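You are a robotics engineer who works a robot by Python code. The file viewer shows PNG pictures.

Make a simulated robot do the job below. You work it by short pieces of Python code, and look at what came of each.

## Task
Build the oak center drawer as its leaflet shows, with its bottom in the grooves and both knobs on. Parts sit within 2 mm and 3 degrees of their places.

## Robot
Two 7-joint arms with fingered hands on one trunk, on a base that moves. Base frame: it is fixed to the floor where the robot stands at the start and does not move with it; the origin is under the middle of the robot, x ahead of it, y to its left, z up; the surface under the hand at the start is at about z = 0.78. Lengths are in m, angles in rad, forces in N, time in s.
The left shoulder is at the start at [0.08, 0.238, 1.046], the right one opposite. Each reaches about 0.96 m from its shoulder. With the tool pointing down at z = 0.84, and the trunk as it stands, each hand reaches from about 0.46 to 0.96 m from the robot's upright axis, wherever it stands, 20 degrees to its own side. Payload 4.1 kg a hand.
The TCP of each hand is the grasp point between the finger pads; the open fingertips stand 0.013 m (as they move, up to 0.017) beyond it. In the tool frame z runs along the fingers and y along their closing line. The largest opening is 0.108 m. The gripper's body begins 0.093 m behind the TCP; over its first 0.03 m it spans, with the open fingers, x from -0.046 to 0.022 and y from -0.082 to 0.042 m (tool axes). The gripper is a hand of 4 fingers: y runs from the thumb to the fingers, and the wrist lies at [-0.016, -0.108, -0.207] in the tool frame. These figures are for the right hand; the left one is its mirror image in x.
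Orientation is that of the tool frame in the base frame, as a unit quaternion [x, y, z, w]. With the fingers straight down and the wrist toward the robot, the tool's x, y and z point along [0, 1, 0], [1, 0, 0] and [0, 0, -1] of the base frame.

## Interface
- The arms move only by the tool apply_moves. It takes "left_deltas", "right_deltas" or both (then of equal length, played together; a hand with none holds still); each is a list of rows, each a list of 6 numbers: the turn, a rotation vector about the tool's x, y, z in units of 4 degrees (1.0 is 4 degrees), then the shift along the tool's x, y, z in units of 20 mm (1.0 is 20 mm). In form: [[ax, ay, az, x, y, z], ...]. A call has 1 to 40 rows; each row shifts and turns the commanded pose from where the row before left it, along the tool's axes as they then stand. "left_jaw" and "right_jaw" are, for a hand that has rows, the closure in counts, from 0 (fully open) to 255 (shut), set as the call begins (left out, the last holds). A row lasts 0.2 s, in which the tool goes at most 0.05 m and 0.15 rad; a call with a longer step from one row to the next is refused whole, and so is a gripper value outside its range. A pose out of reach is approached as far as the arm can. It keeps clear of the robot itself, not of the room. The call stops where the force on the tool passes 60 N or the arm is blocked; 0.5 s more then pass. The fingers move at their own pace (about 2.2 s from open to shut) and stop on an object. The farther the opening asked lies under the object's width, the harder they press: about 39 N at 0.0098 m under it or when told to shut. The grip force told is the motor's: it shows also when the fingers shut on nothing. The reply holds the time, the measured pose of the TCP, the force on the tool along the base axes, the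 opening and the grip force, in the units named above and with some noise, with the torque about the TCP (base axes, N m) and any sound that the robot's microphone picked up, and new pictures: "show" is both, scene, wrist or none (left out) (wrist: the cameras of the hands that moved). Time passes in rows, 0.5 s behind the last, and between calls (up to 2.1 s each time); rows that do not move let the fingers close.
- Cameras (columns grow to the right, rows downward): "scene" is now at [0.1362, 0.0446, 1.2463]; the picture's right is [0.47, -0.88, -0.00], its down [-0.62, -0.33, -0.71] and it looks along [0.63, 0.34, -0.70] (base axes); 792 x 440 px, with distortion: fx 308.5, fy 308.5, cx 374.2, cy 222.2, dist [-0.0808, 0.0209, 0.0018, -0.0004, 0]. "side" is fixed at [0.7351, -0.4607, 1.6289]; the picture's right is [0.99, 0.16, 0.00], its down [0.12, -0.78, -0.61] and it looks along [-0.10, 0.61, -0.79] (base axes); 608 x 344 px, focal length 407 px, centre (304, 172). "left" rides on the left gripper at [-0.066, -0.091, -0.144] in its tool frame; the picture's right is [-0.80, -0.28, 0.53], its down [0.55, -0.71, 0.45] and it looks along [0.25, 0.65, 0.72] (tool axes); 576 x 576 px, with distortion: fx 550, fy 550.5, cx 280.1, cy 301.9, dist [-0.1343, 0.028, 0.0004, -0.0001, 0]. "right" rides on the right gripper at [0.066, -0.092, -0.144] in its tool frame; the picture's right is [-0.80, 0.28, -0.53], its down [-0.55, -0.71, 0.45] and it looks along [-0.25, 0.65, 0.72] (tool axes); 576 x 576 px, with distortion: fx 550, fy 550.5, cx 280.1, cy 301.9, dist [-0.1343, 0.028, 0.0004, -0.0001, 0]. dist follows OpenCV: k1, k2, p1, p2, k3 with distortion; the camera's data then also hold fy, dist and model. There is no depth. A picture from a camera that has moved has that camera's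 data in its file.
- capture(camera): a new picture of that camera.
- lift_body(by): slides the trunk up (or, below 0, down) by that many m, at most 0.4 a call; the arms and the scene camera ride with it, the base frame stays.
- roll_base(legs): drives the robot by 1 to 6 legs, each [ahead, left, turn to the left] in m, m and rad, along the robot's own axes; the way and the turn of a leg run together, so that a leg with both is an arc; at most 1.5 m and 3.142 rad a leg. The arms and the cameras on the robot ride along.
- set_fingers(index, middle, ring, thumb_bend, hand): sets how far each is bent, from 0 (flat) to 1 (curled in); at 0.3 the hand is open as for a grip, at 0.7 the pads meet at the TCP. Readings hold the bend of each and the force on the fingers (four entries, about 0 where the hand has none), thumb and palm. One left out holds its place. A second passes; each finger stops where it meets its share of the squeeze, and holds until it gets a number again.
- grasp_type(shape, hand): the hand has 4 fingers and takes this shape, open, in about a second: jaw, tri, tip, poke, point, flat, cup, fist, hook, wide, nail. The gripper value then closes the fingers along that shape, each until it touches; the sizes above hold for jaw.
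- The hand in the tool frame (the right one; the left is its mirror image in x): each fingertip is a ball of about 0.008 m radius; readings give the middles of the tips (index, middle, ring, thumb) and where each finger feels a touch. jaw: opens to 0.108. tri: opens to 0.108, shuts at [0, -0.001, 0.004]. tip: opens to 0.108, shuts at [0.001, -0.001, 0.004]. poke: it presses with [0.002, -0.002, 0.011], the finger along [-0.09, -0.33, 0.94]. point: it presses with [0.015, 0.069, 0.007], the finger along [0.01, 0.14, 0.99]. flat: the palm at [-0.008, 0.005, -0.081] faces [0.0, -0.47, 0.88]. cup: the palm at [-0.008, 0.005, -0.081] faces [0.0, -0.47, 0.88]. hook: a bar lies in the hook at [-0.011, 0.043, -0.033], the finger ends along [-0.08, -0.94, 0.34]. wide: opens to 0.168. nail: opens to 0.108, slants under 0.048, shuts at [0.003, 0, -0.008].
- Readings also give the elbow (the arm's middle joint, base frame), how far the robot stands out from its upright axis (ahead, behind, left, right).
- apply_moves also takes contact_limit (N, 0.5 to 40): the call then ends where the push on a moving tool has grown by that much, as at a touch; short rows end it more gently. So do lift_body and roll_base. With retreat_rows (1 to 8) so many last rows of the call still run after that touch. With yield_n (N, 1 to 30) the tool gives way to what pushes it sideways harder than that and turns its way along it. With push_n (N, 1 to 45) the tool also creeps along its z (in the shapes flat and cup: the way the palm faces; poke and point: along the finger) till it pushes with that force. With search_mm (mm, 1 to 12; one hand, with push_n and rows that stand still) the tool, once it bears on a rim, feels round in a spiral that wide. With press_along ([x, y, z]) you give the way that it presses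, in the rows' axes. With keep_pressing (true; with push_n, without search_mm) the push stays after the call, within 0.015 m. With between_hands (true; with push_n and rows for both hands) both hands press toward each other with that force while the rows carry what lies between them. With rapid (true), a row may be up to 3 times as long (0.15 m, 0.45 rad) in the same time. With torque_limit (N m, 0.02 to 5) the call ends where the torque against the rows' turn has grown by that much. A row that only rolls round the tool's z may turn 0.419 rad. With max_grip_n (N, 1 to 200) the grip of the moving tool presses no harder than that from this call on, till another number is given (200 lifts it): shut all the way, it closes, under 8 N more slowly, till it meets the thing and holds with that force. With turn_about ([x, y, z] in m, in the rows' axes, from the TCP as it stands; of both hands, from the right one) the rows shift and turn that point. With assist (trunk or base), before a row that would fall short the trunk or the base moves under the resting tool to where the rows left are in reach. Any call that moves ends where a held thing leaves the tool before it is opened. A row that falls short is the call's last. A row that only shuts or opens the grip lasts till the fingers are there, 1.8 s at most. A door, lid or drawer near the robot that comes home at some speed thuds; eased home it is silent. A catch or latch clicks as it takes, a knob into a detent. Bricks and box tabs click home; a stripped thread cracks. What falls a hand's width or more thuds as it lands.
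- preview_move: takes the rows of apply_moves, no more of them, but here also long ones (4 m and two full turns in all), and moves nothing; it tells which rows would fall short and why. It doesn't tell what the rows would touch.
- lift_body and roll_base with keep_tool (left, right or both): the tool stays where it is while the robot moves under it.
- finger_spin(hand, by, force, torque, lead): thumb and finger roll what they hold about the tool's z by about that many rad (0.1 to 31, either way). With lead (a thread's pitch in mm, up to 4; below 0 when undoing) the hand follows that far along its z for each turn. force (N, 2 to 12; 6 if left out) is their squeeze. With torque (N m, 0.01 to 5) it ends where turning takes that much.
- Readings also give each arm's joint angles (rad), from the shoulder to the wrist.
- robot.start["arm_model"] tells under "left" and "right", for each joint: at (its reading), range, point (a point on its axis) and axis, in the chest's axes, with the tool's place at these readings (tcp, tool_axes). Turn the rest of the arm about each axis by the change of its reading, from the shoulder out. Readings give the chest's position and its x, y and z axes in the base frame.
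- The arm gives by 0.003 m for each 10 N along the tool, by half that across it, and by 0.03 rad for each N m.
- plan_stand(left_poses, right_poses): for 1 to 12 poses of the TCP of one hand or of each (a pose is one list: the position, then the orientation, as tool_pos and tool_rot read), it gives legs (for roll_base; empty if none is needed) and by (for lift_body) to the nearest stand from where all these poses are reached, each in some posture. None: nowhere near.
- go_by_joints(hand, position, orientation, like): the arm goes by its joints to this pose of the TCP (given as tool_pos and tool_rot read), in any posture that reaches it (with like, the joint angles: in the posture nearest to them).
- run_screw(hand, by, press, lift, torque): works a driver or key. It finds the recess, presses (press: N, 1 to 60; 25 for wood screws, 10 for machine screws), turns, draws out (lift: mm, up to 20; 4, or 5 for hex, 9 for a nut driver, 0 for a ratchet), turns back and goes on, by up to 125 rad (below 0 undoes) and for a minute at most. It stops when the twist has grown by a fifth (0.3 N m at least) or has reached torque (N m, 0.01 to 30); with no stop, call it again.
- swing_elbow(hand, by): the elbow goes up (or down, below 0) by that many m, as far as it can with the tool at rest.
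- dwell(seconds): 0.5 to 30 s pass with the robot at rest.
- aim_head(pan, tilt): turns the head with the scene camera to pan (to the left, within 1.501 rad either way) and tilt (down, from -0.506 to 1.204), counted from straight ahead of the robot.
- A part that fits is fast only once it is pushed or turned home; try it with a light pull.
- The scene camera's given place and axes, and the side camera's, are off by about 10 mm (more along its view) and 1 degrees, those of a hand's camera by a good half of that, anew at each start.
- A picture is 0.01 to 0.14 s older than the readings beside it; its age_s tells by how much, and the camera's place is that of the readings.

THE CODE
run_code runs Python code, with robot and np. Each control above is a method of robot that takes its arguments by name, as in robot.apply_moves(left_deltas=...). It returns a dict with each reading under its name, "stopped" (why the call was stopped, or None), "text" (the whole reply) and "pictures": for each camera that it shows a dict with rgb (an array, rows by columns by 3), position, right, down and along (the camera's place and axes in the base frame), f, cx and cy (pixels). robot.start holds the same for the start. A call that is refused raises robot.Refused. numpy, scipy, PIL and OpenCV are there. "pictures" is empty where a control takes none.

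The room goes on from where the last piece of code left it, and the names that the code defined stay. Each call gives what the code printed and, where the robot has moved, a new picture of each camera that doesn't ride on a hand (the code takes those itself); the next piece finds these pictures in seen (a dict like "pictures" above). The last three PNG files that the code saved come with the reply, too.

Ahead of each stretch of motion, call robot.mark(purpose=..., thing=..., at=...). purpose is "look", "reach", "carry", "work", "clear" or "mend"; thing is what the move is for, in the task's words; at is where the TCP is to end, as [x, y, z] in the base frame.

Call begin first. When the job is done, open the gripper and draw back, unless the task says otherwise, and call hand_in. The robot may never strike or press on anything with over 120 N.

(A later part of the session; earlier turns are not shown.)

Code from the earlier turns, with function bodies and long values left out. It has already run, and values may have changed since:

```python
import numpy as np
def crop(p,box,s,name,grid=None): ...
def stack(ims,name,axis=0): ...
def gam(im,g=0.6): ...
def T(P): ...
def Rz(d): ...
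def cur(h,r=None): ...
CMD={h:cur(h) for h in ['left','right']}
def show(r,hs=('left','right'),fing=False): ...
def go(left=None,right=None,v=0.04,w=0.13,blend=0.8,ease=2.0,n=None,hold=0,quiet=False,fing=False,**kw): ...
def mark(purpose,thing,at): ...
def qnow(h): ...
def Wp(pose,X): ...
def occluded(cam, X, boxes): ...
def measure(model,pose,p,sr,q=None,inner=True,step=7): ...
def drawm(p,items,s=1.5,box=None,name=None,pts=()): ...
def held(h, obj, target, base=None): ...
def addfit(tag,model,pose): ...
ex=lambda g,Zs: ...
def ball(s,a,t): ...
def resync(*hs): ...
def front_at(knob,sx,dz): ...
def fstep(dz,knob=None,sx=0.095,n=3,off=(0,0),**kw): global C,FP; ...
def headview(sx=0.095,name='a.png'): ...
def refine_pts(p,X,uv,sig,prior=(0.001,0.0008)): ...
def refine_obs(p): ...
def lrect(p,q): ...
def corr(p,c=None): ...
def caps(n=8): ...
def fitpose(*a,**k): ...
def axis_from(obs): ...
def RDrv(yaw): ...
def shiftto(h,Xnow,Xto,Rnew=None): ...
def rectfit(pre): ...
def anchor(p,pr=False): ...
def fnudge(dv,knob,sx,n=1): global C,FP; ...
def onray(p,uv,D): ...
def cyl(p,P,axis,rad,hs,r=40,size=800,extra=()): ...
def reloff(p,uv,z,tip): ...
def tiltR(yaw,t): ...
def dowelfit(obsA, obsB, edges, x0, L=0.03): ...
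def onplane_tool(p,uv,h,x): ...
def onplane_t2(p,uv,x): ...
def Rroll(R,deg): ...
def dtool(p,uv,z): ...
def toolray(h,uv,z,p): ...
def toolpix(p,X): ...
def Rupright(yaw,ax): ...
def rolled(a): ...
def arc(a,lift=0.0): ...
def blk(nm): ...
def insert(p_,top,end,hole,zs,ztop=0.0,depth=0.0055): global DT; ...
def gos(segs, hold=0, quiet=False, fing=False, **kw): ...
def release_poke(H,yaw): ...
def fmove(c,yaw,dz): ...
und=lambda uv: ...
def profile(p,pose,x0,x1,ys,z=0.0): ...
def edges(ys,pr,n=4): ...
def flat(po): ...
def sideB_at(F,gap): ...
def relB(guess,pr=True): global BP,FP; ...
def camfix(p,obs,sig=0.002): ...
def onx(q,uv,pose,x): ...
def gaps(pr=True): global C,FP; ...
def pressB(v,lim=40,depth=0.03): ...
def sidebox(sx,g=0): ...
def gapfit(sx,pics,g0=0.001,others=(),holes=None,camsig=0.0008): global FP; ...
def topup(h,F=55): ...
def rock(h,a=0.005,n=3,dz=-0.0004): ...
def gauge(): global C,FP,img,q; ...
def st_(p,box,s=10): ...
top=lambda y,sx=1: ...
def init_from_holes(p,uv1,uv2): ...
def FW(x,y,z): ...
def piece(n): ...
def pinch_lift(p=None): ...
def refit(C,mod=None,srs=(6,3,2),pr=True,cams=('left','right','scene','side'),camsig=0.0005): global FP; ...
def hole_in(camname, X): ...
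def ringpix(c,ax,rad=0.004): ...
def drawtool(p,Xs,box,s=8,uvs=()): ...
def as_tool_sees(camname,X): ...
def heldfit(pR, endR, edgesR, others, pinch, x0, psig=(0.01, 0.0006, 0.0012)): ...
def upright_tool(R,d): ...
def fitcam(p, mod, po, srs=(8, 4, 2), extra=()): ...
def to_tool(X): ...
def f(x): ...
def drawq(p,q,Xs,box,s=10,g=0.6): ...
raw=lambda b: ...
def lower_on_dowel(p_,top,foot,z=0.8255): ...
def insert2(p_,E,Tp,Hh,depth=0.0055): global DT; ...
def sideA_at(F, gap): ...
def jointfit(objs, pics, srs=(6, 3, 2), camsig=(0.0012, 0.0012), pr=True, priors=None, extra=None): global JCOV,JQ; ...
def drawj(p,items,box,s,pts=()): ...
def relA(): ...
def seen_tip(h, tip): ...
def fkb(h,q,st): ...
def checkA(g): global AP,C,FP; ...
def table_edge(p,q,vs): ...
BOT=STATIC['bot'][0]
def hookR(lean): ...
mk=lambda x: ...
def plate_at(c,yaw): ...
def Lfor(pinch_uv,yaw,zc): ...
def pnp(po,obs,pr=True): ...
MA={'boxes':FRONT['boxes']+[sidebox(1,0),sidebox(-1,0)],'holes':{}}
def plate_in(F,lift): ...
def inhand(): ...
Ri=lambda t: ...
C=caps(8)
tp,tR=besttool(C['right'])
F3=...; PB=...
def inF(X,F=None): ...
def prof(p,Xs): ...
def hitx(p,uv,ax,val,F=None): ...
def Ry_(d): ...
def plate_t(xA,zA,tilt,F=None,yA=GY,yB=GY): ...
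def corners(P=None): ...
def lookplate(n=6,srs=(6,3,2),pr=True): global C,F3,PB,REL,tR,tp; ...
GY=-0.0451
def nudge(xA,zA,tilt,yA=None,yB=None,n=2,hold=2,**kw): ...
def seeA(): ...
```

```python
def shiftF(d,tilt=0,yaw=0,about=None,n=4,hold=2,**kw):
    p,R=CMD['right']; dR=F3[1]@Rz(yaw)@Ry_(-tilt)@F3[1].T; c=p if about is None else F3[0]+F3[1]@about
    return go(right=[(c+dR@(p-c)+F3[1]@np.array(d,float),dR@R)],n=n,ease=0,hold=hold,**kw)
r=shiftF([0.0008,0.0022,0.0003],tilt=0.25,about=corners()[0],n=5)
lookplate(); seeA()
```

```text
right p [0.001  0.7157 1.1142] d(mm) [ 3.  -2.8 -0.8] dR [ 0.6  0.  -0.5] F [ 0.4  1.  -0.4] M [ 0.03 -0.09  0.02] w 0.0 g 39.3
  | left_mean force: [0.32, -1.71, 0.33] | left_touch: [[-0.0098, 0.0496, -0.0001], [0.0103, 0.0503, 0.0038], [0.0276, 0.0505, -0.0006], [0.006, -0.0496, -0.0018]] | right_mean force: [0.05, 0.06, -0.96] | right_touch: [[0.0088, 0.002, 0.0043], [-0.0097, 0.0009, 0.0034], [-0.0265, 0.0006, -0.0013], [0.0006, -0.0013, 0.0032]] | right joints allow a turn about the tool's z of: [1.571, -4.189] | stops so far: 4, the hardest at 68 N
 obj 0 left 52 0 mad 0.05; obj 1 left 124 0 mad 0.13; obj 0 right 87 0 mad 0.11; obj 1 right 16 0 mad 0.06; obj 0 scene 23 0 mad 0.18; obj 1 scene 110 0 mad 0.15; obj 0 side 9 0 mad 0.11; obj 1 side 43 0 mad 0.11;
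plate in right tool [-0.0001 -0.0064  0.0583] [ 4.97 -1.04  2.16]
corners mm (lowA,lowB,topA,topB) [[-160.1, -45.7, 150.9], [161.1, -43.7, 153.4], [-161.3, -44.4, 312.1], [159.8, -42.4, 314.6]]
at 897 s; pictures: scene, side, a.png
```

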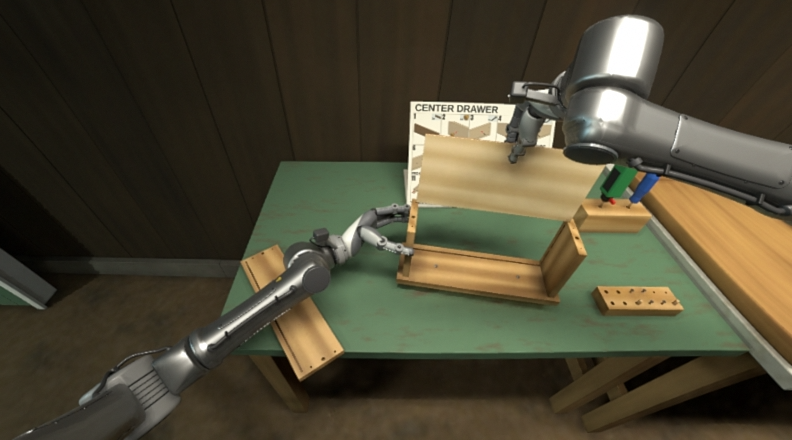

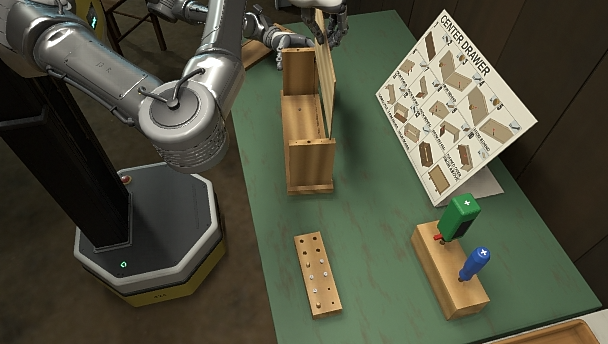

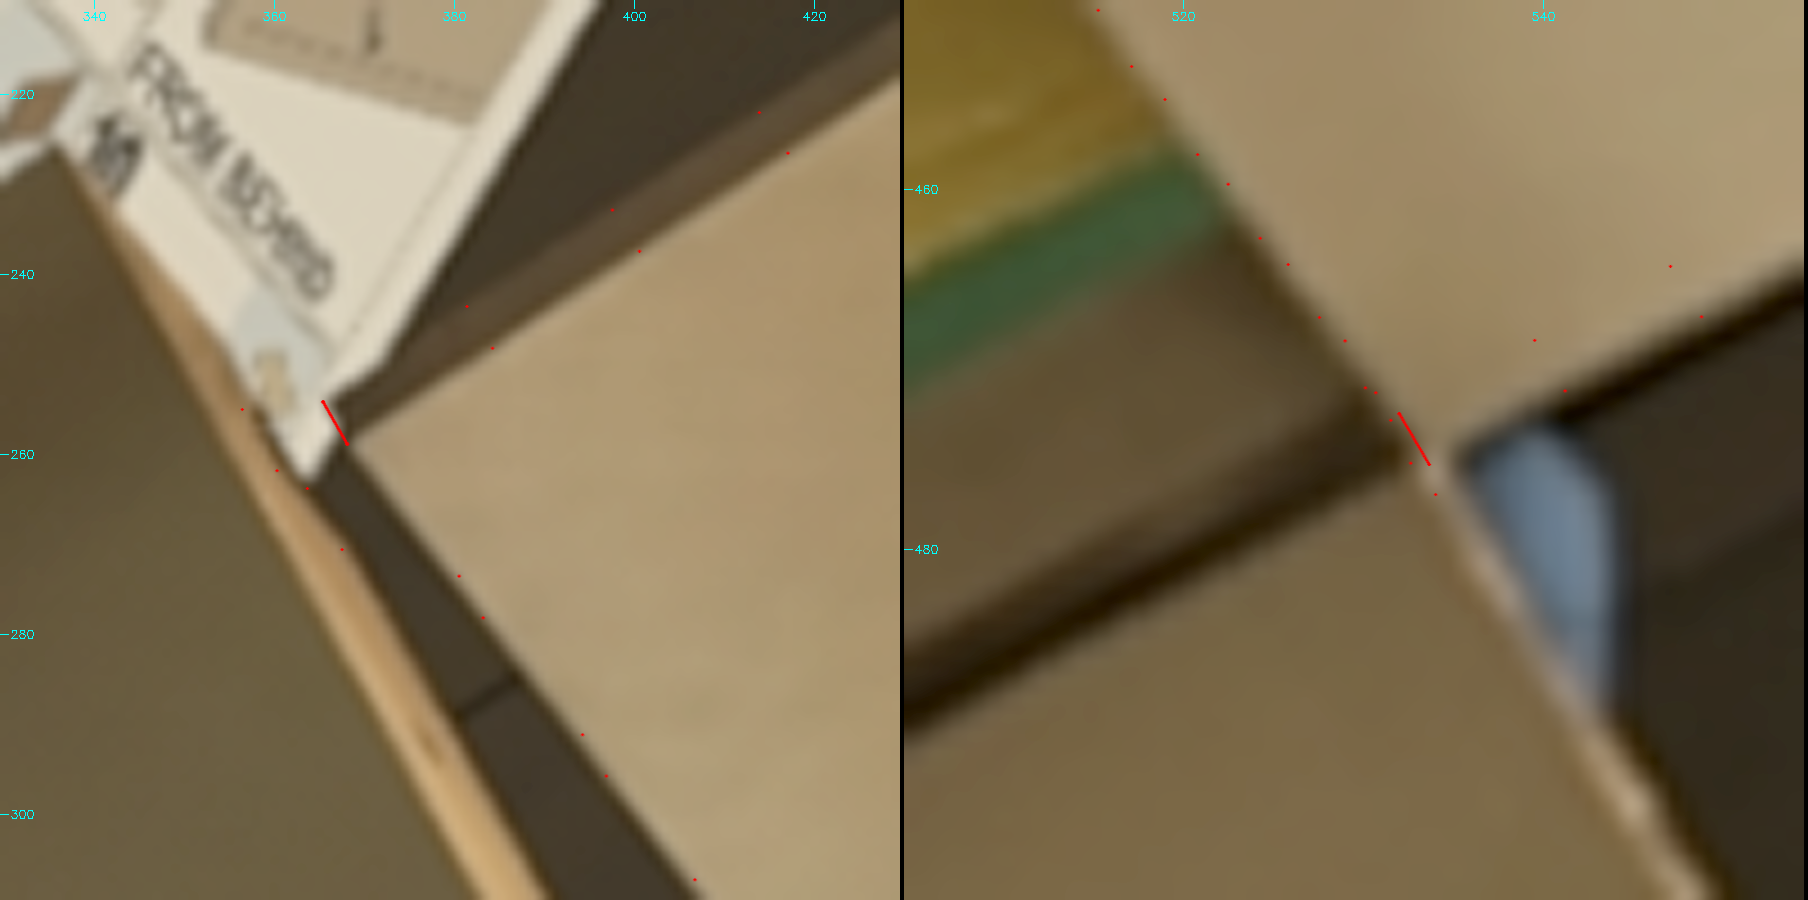

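```python
r=shiftF([0.0006,0.0003,0.0],tilt=0.25,yaw=-0.4,n=5)
lookplate(); seeA()
```

```text
right p [0.0001 0.7147 1.1147] d(mm) [ 2.8 -3.6 -0.3] dR [ 0.5 -0.2 -0.6] F [-0.1 -0.2 -0.8] M [0.03 0.03 0.04] w 0.0 g 38.8
  | left_mean force: [-0.06, -1.44, 0.25] | left_touch: [[-0.0095, 0.0497, 0.0004], [0.0097, 0.0502, 0.0036], [0.0265, 0.05, 0.0004], [0.0061, -0.0488, -0.0026]] | right_mean force: [0.05, 0.22, -1.44] | right_touch: [[0.0094, 0.0018, 0.0046], [-0.0087, -0.0001, 0.0036], [-0.0267, 0.0012, -0.0009], [0.0015, -0.0007, 0.0024]] | right joints allow a turn about the tool's z of: [1.571, -4.189] | stops so far: 4, the hardest at 68 N
 obj 0 left 47 0 mad 0.05; obj 1 left 127 0 mad 0.14; obj 0 right 85 0 mad 0.09; obj 1 right 17 0 mad 0.02; obj 0 scene 23 0 mad 0.18; obj 1 scene 111 0 mad 0.14; obj 0 side 5 0 mad 0.15; obj 1 side 39 0 mad 0.09;
plate in right tool [ 0.0003 -0.0065  0.0576] [ 4.7  -0.05  1.93]
corners mm (lowA,lowB,topA,topB) [[-156.8, -44.2, 148.4], [164.3, -43.4, 157.7], [-161.5, -42.4, 309.5], [159.6, -41.7, 318.8]]
at 898 s; pictures: scene, side, a.png
```

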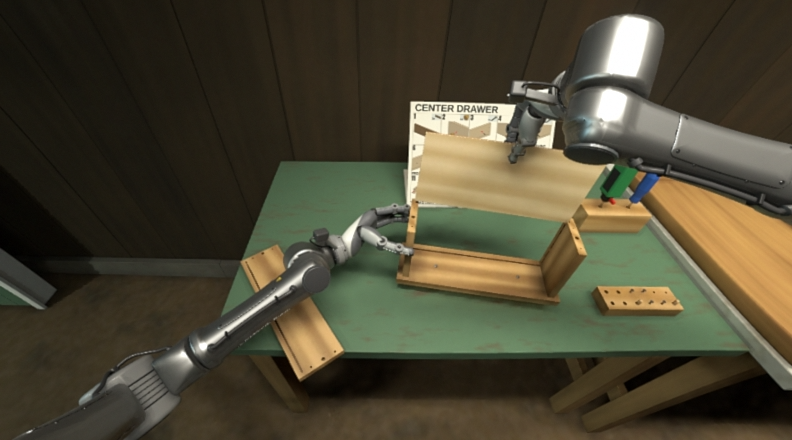

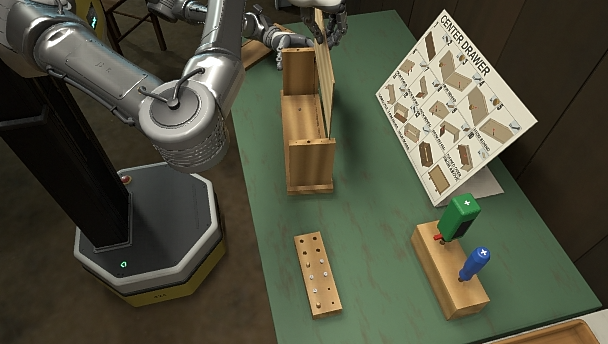

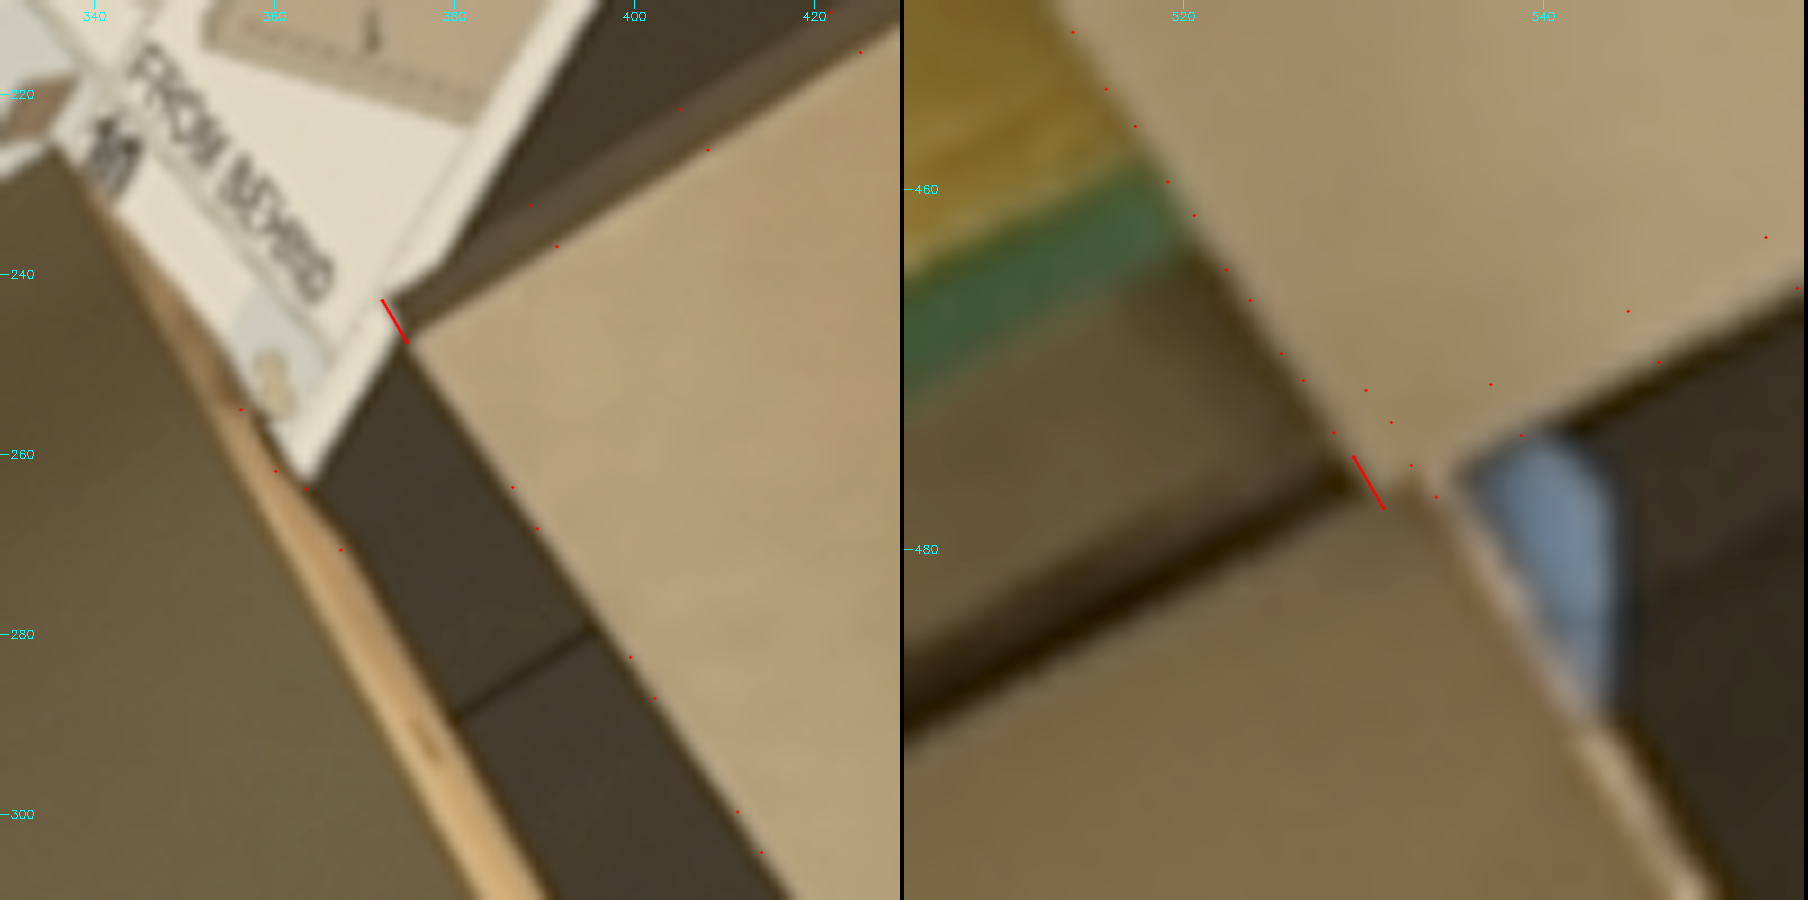

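```python
r=shiftF([-0.0043,-0.0009,-0.0052],tilt=0.0,yaw=-0.15,n=5)
lookplate(); seeA()
```

```text
right p [0.0041 0.7152 1.1101] d(mm) [ 2.4 -3.3  0.3] dR [ 0.5 -0.2 -0.4] F [-0.1 -0.2 -2. ] M [-0.02 -0.02  0.  ] w 0.0 g 39.2
  | left_mean force: [0.26, -0.75, -0.02] | left_touch: [[-0.0099, 0.0502, 0.0002], [0.0091, 0.0497, 0.0034], [0.0262, 0.0502, -0.0006], [0.0061, -0.05, -0.0031]] | right_mean force: [0.21, 0.07, -1.07] | right_touch: [[0.0097, 0.0012, 0.0046], [-0.0093, 0.0017, 0.0033], [-0.0265, 0.0009, -0.0005], [0.001, -0.0012, 0.0032]] | right joints allow a turn about the tool's z of: [1.571, -4.189] | stops so far: 4, the hardest at 68 N
 obj 0 left 50 0 mad 0.02; obj 1 left 124 0 mad 0.13; obj 0 right 83 0 mad 0.08; obj 1 right 17 0 mad 0.04; obj 0 scene 23 0 mad 0.14; obj 1 scene 111 0 mad 0.15; obj 0 side 7 0 mad 0.41; obj 1 side 37 0 mad 0.10;
plate in right tool [ 0.0011 -0.0073  0.0584] [5.08 0.08 2.14]
corners mm (lowA,lowB,topA,topB) [[-160.3, -44.0, 143.8], [160.7, -44.2, 153.6], [-165.2, -43.2, 304.9], [155.8, -43.5, 314.7]]
at 900 s; pictures: scene, side, a.png
```

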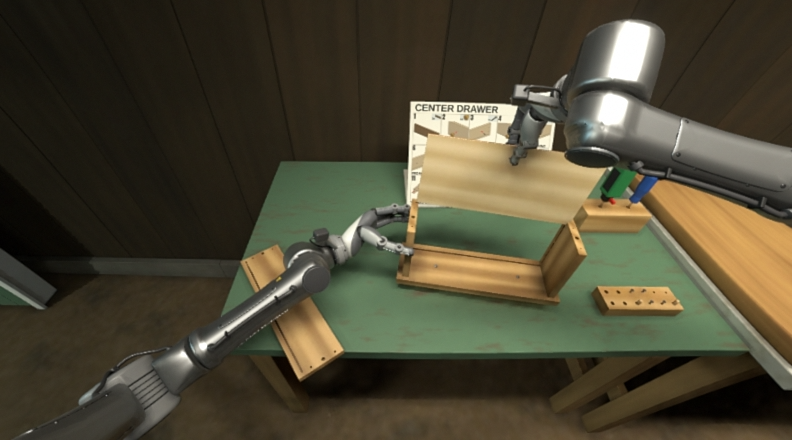

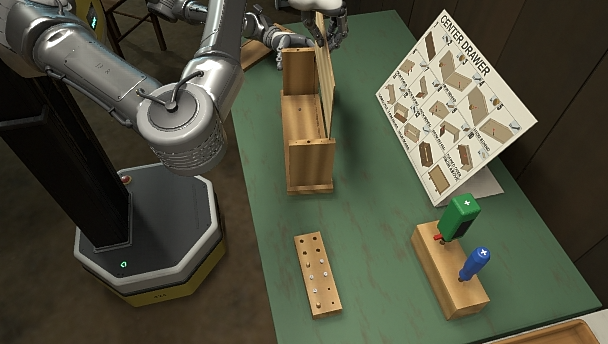

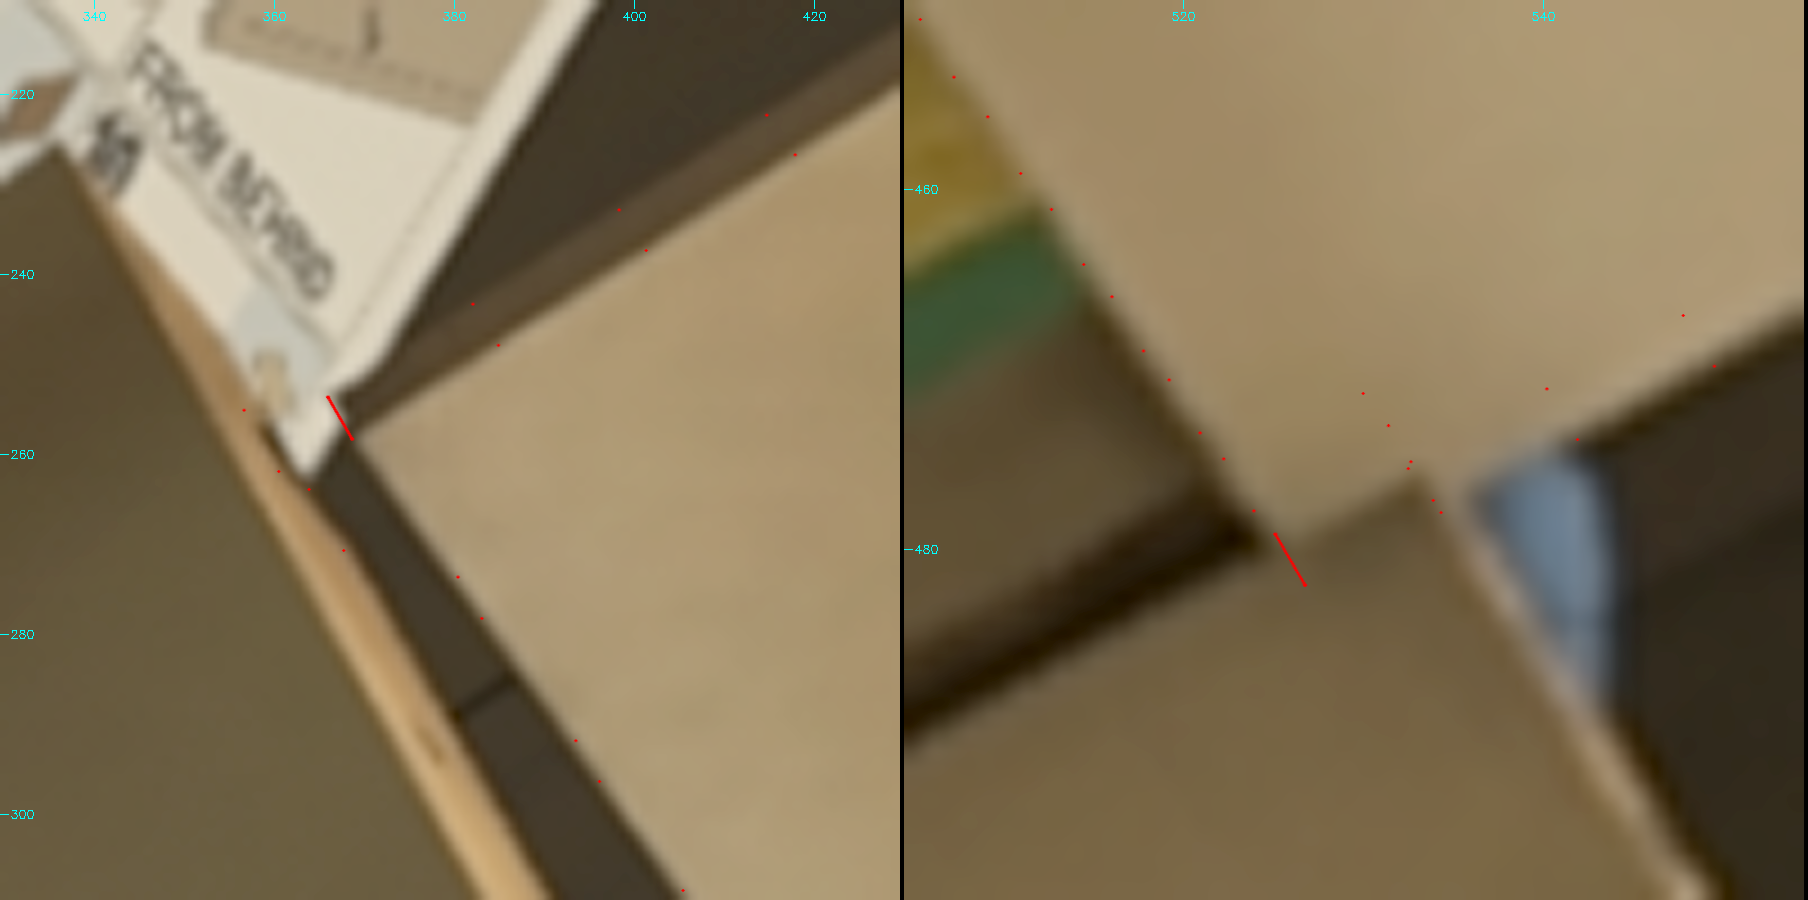

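```python
r=shiftF([-0.0007,-0.0005,-0.0005],tilt=-1.1,yaw=-0.04,about=corners()[0],n=6)
lookplate(); seeA()
```

```text
right p [0.0018 0.7172 1.1064] d(mm) [ 2.  -2.2  0.2] dR [ 0.6  0.2 -0.3] F [-0.2 -0.4 -1.3] M [-0.02  0.02 -0.02] w 0.0 g 39.2
  | left_mean force: [0.53, -0.78, 0.25] | left_touch: [[-0.0101, 0.0512, 0.0001], [0.0087, 0.0498, 0.0047], [0.0278, 0.0497, -0.0001], [0.0062, -0.0505, -0.0028]] | right_mean force: [-0.1, 0.05, -1.44] | right_touch: [[0.0084, 0.0011, 0.0036], [-0.0091, 0.0002, 0.0035], [-0.0274, 0.001, -0.001], [0.0014, -0.0014, 0.0022]] | right joints allow a turn about the tool's z of: [1.571, -4.189] | stops so far: 4, the hardest at 68 N
 obj 0 left 49 0 mad 0.05; obj 1 left 121 0 mad 0.13; obj 0 right 86 0 mad 0.06; obj 1 right 17 0 mad 0.05; obj 0 scene 22 0 mad 0.13; obj 1 scene 108 0 mad 0.13; obj 0 side 5 0 mad 0.43; obj 1 side 36 0 mad 0.11;
plate in right tool [ 0.0004 -0.0072  0.0575] [5.34 0.42 2.35]
corners mm (lowA,lowB,topA,topB) [[-160.4, -44.1, 140.7], [160.7, -44.9, 147.7], [-164.0, -44.3, 301.8], [157.1, -45.1, 308.9]]
at 902 s; pictures: scene, side, a.png
```

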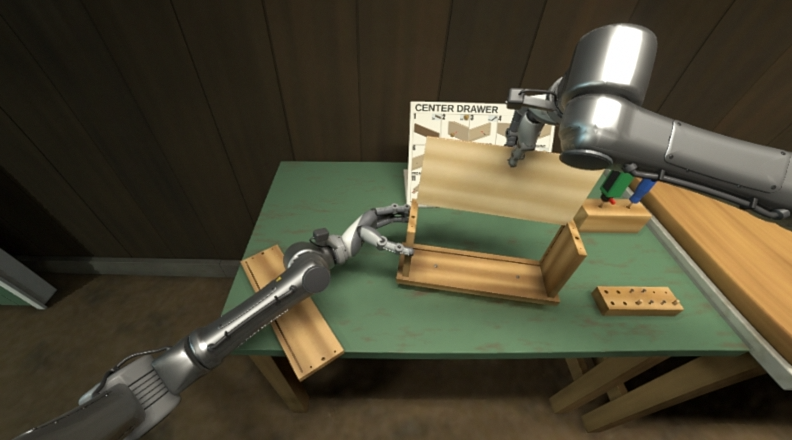

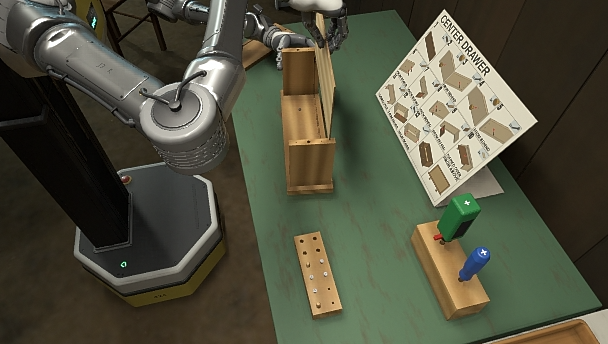

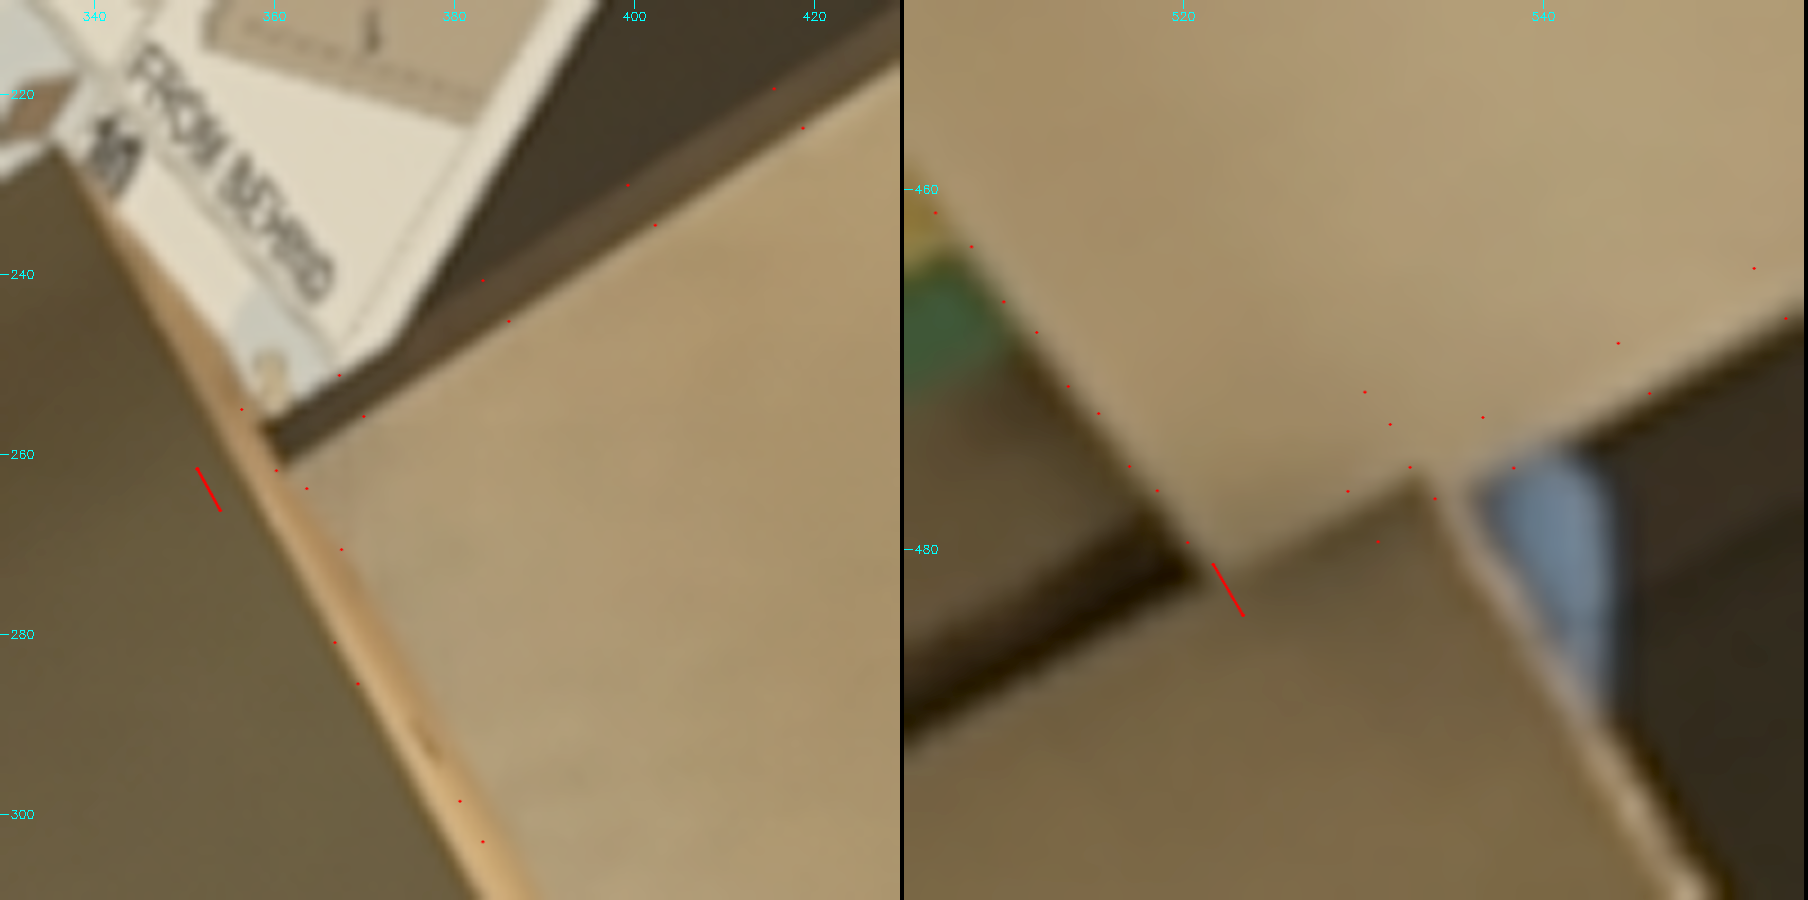

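```python
p,R=CMD['right']; cs=corners(); c=F3[0]+F3[1]@cs[:2].mean(0); dR=F3[1]@Ry_(1.25)@F3[1].T; up=F3[1][:,2]
p1=c+dR@(p-c); R1=dR@R
mark('work','bottom',p1-0.15*up)
r=go(right=[(p1-0.014*up,R1),p1-0.125*up],v=0.005,w=0.01,ease=1.5,contact_limit=6,fing=True); show(r,['left'])
lookplate()
stack([drawj(C['left'],[(BOT,PB)],(0,0,576,576),1.5),drawj(C['right'],[(BOT,PB),(MA,F3)],(0,0,576,576),1.5)],'a.png',1);
```

```text
right p [-0.0017  0.7161  0.9803] d(mm) [ 1.5 -3.1 -0.9] dR [ 0.4  0.5 -0.4] F [-0.5 -0.2 -1.3] M [-0.01  0.    0.03] w 0.0 g 38.9
   ff [22.6, 6.5, 5.4, 0.0, 34.6, 0.1] tips [[0.0092, 0.0067, 0.0035], [-0.0091, 0.0058, 0.0024], [-0.0269, 0.0053, 0.0001], [0.0005, -0.0053, 0.0023]] bend [0.7, 0.71, 0.71, 0.7]
  | left_touch: [[-0.0099, 0.0501, -0.0002], [0.0094, 0.0504, 0.0046], [0.0261, 0.0504, 0.0009], [0.0055, -0.0501, -0.0032]] | right_touch: [[0.009, 0.0017, 0.0037], [-0.0075, 0.0013, 0.0029], [-0.0273, 0.0016, -0.0015], [0.001, -0.0009, 0.0026]] | right joints allow a turn about the tool's z of: [1.396, -4.363] | stops so far: 4, the hardest at 68 N
left p [-0.1693  0.7045  0.928 ] d(mm) [ 1.1 -1.3  0.4] dR [-0.3  0.2  0.3] F [1.  0.  0.4] M [-0.11  0.06  0.07] w 0.0954 g 26.4
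  | left_touch: [[-0.0099, 0.0501, -0.0002], [0.0094, 0.0504, 0.0046], [0.0261, 0.0504, 0.0009], [0.0055, -0.0501, -0.0032]] | right_touch: [[0.009, 0.0017, 0.0037], [-0.0075, 0.0013, 0.0029], [-0.0273, 0.0016, -0.0015], [0.001, -0.0009, 0.0026]] | right joints allow a turn about the tool's z of: [1.396, -4.363] | stops so far: 4, the hardest at 68 N
 obj 0 left 37 0 mad 0.08; obj 1 left 104 0 mad 0.08; obj 0 right 55 0 mad 0.10; obj 0 scene 2 0 mad 0.85; obj 1 scene 83 0 mad 0.15; obj 0 side 2 0 mad 0.41; obj 1 side 27 0 mad 0.11;
plate in right tool [-0.0007 -0.0055  0.0573] [ 5.31 -0.05  2.42]
corners mm (lowA,lowB,topA,topB) [[-161.8, -44.4, 18.9], [159.4, -45.2, 16.8], [-160.8, -45.5, 180.1], [160.4, -46.3, 178.0]]
at 908 s; pictures: scene, side, a.png
```

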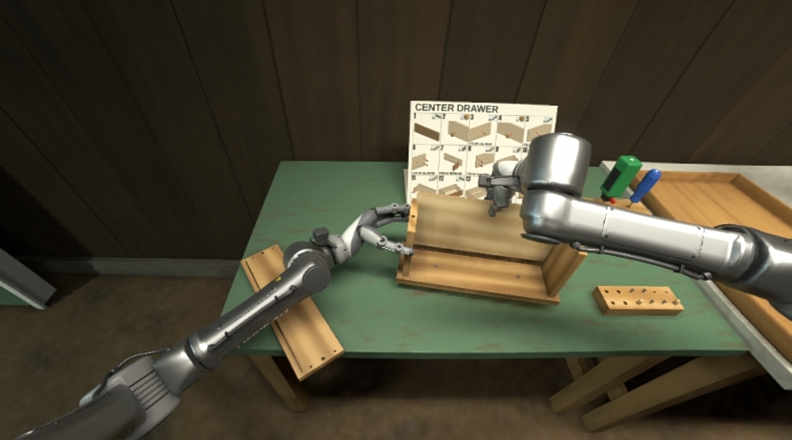

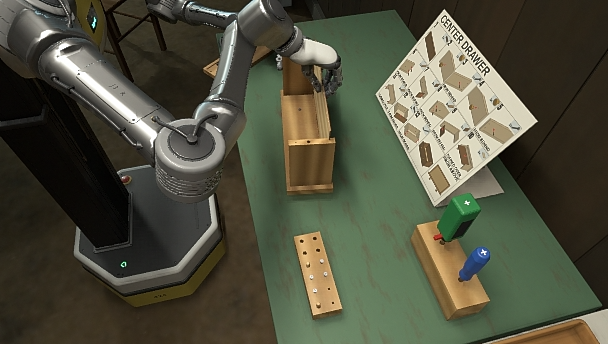

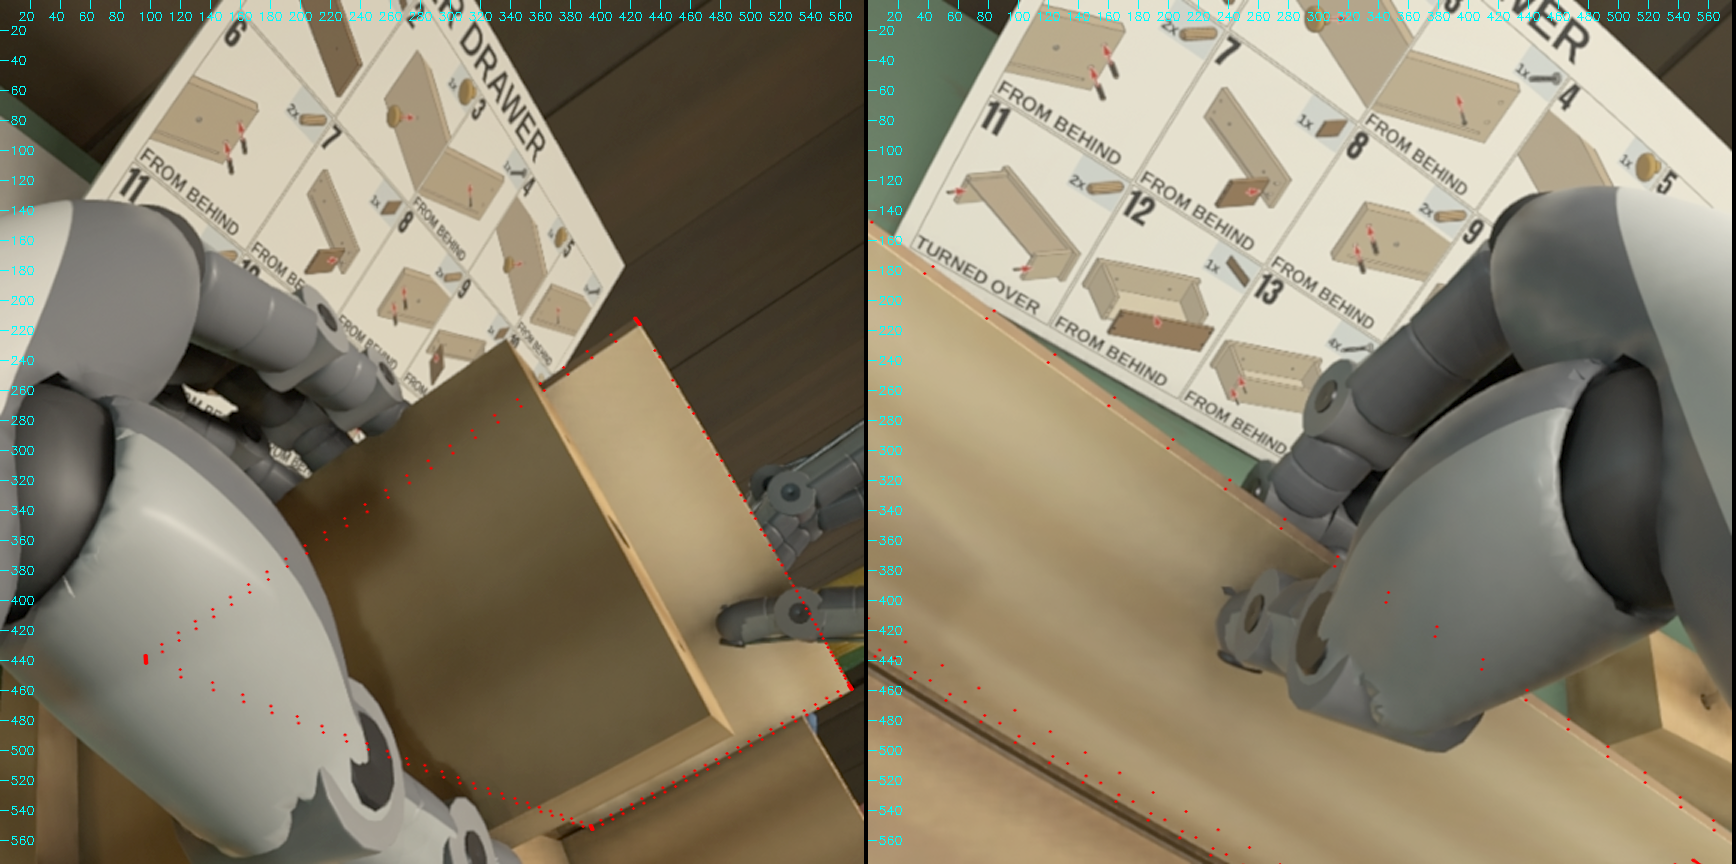

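```python
p,R=CMD['right']; z0=cur('right')[0][2]
r=go(right=[p-0.030*up],v=0.003,ease=0,contact_limit=5,fing=True); show(r,['left']); print('down',z0-cur('right')[0][2])
lookplate()
stack([drawj(C['left'],[(BOT,PB)],(320,200,576,520),3),gam(crop(C['right'],(0,380,300,576),3.3,None,20),0.7)],'a.png',1);
```

```text
STOPPED: stopped in row 10 (right hand): the force on the tool changed by as much as was asked; the commanded pose now lies on the row's line, as far along as the tool got
right p [-0.0017  0.7174  0.9561] d(mm) [ 1.5 -1.6  4.9] dR [ 0.4  0.5 -0.4] F [ 0.2  1.  -1.5] M [0.02 0.02 0.07] w 0.0 g 38.6
   ff [22.1, 6.1, 5.7, 0.0, 34.4, 0.0] tips [[0.0092, 0.0067, 0.0035], [-0.0091, 0.0058, 0.0024], [-0.0269, 0.0053, 0.0001], [0.0005, -0.0053, 0.0023]] bend [0.7, 0.71, 0.71, 0.7]
  | left_touch: [[-0.0096, 0.05, 0.0005], [0.0082, 0.0499, 0.0037], [0.0265, 0.0503, -0.0003], [0.006, -0.0504, -0.0025]] | right_touch: [[0.0089, 0.0015, 0.0044], [-0.0089, 0.0019, 0.0027], [-0.0266, 0.0012, 0.0003], [0.0008, -0.0008, 0.0036]] | right joints allow a turn about the tool's z of: [1.396, -4.363] | stops so far: 4, the hardest at 68 N | stopped in row 10 (right hand): the force on the tool changed by as much as was asked; the commanded pose now lies on the row's line, as far along as the tool got
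STOPPED: stopped in row 10 (right hand): the force on the tool changed by as much as was asked; the commanded pose now lies on the row's line, as far along as the tool got
left p [-0.1706  0.7053  0.9271] d(mm) [-0.2 -0.5 -0.5] dR [-0.7  0.3  0.5] F [-0.4 -0.5  0.5] M [-0.08 -0.01  0.08] w 0.0948 g 26.1
  | left_touch: [[-0.0096, 0.05, 0.0005], [0.0082, 0.0499, 0.0037], [0.0265, 0.0503, -0.0003], [0.006, -0.0504, -0.0025]] | right_touch: [[0.0089, 0.0015, 0.0044], [-0.0089, 0.0019, 0.0027], [-0.0266, 0.0012, 0.0003], [0.0008, -0.0008, 0.0036]] | right joints allow a turn about the tool's z of: [1.396, -4.363] | stops so far: 4, the hardest at 68 N | stopped in row 10 (right hand): the force on the tool changed by as much as was asked; the commanded pose now lies on the row's line, as far along as the tool got
down 0.0242
 obj 0 left 7 0 mad 0.07; obj 1 left 108 0 mad 0.09; obj 0 right 63 0 mad 0.09; obj 1 scene 77 0 mad 0.14; obj 0 side 4 0 mad 0.22; obj 1 side 32 0 mad 0.14;
plate in right tool [ 0.001  -0.0073  0.0567] [5.74 0.34 2.06]
corners mm (lowA,lowB,topA,topB) [[-159.4, -44.2, -4.8], [161.8, -43.1, -4.7], [-159.5, -45.8, 156.4], [161.7, -44.7, 156.5]]
at 911 s; pictures: scene, side, a.png
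```

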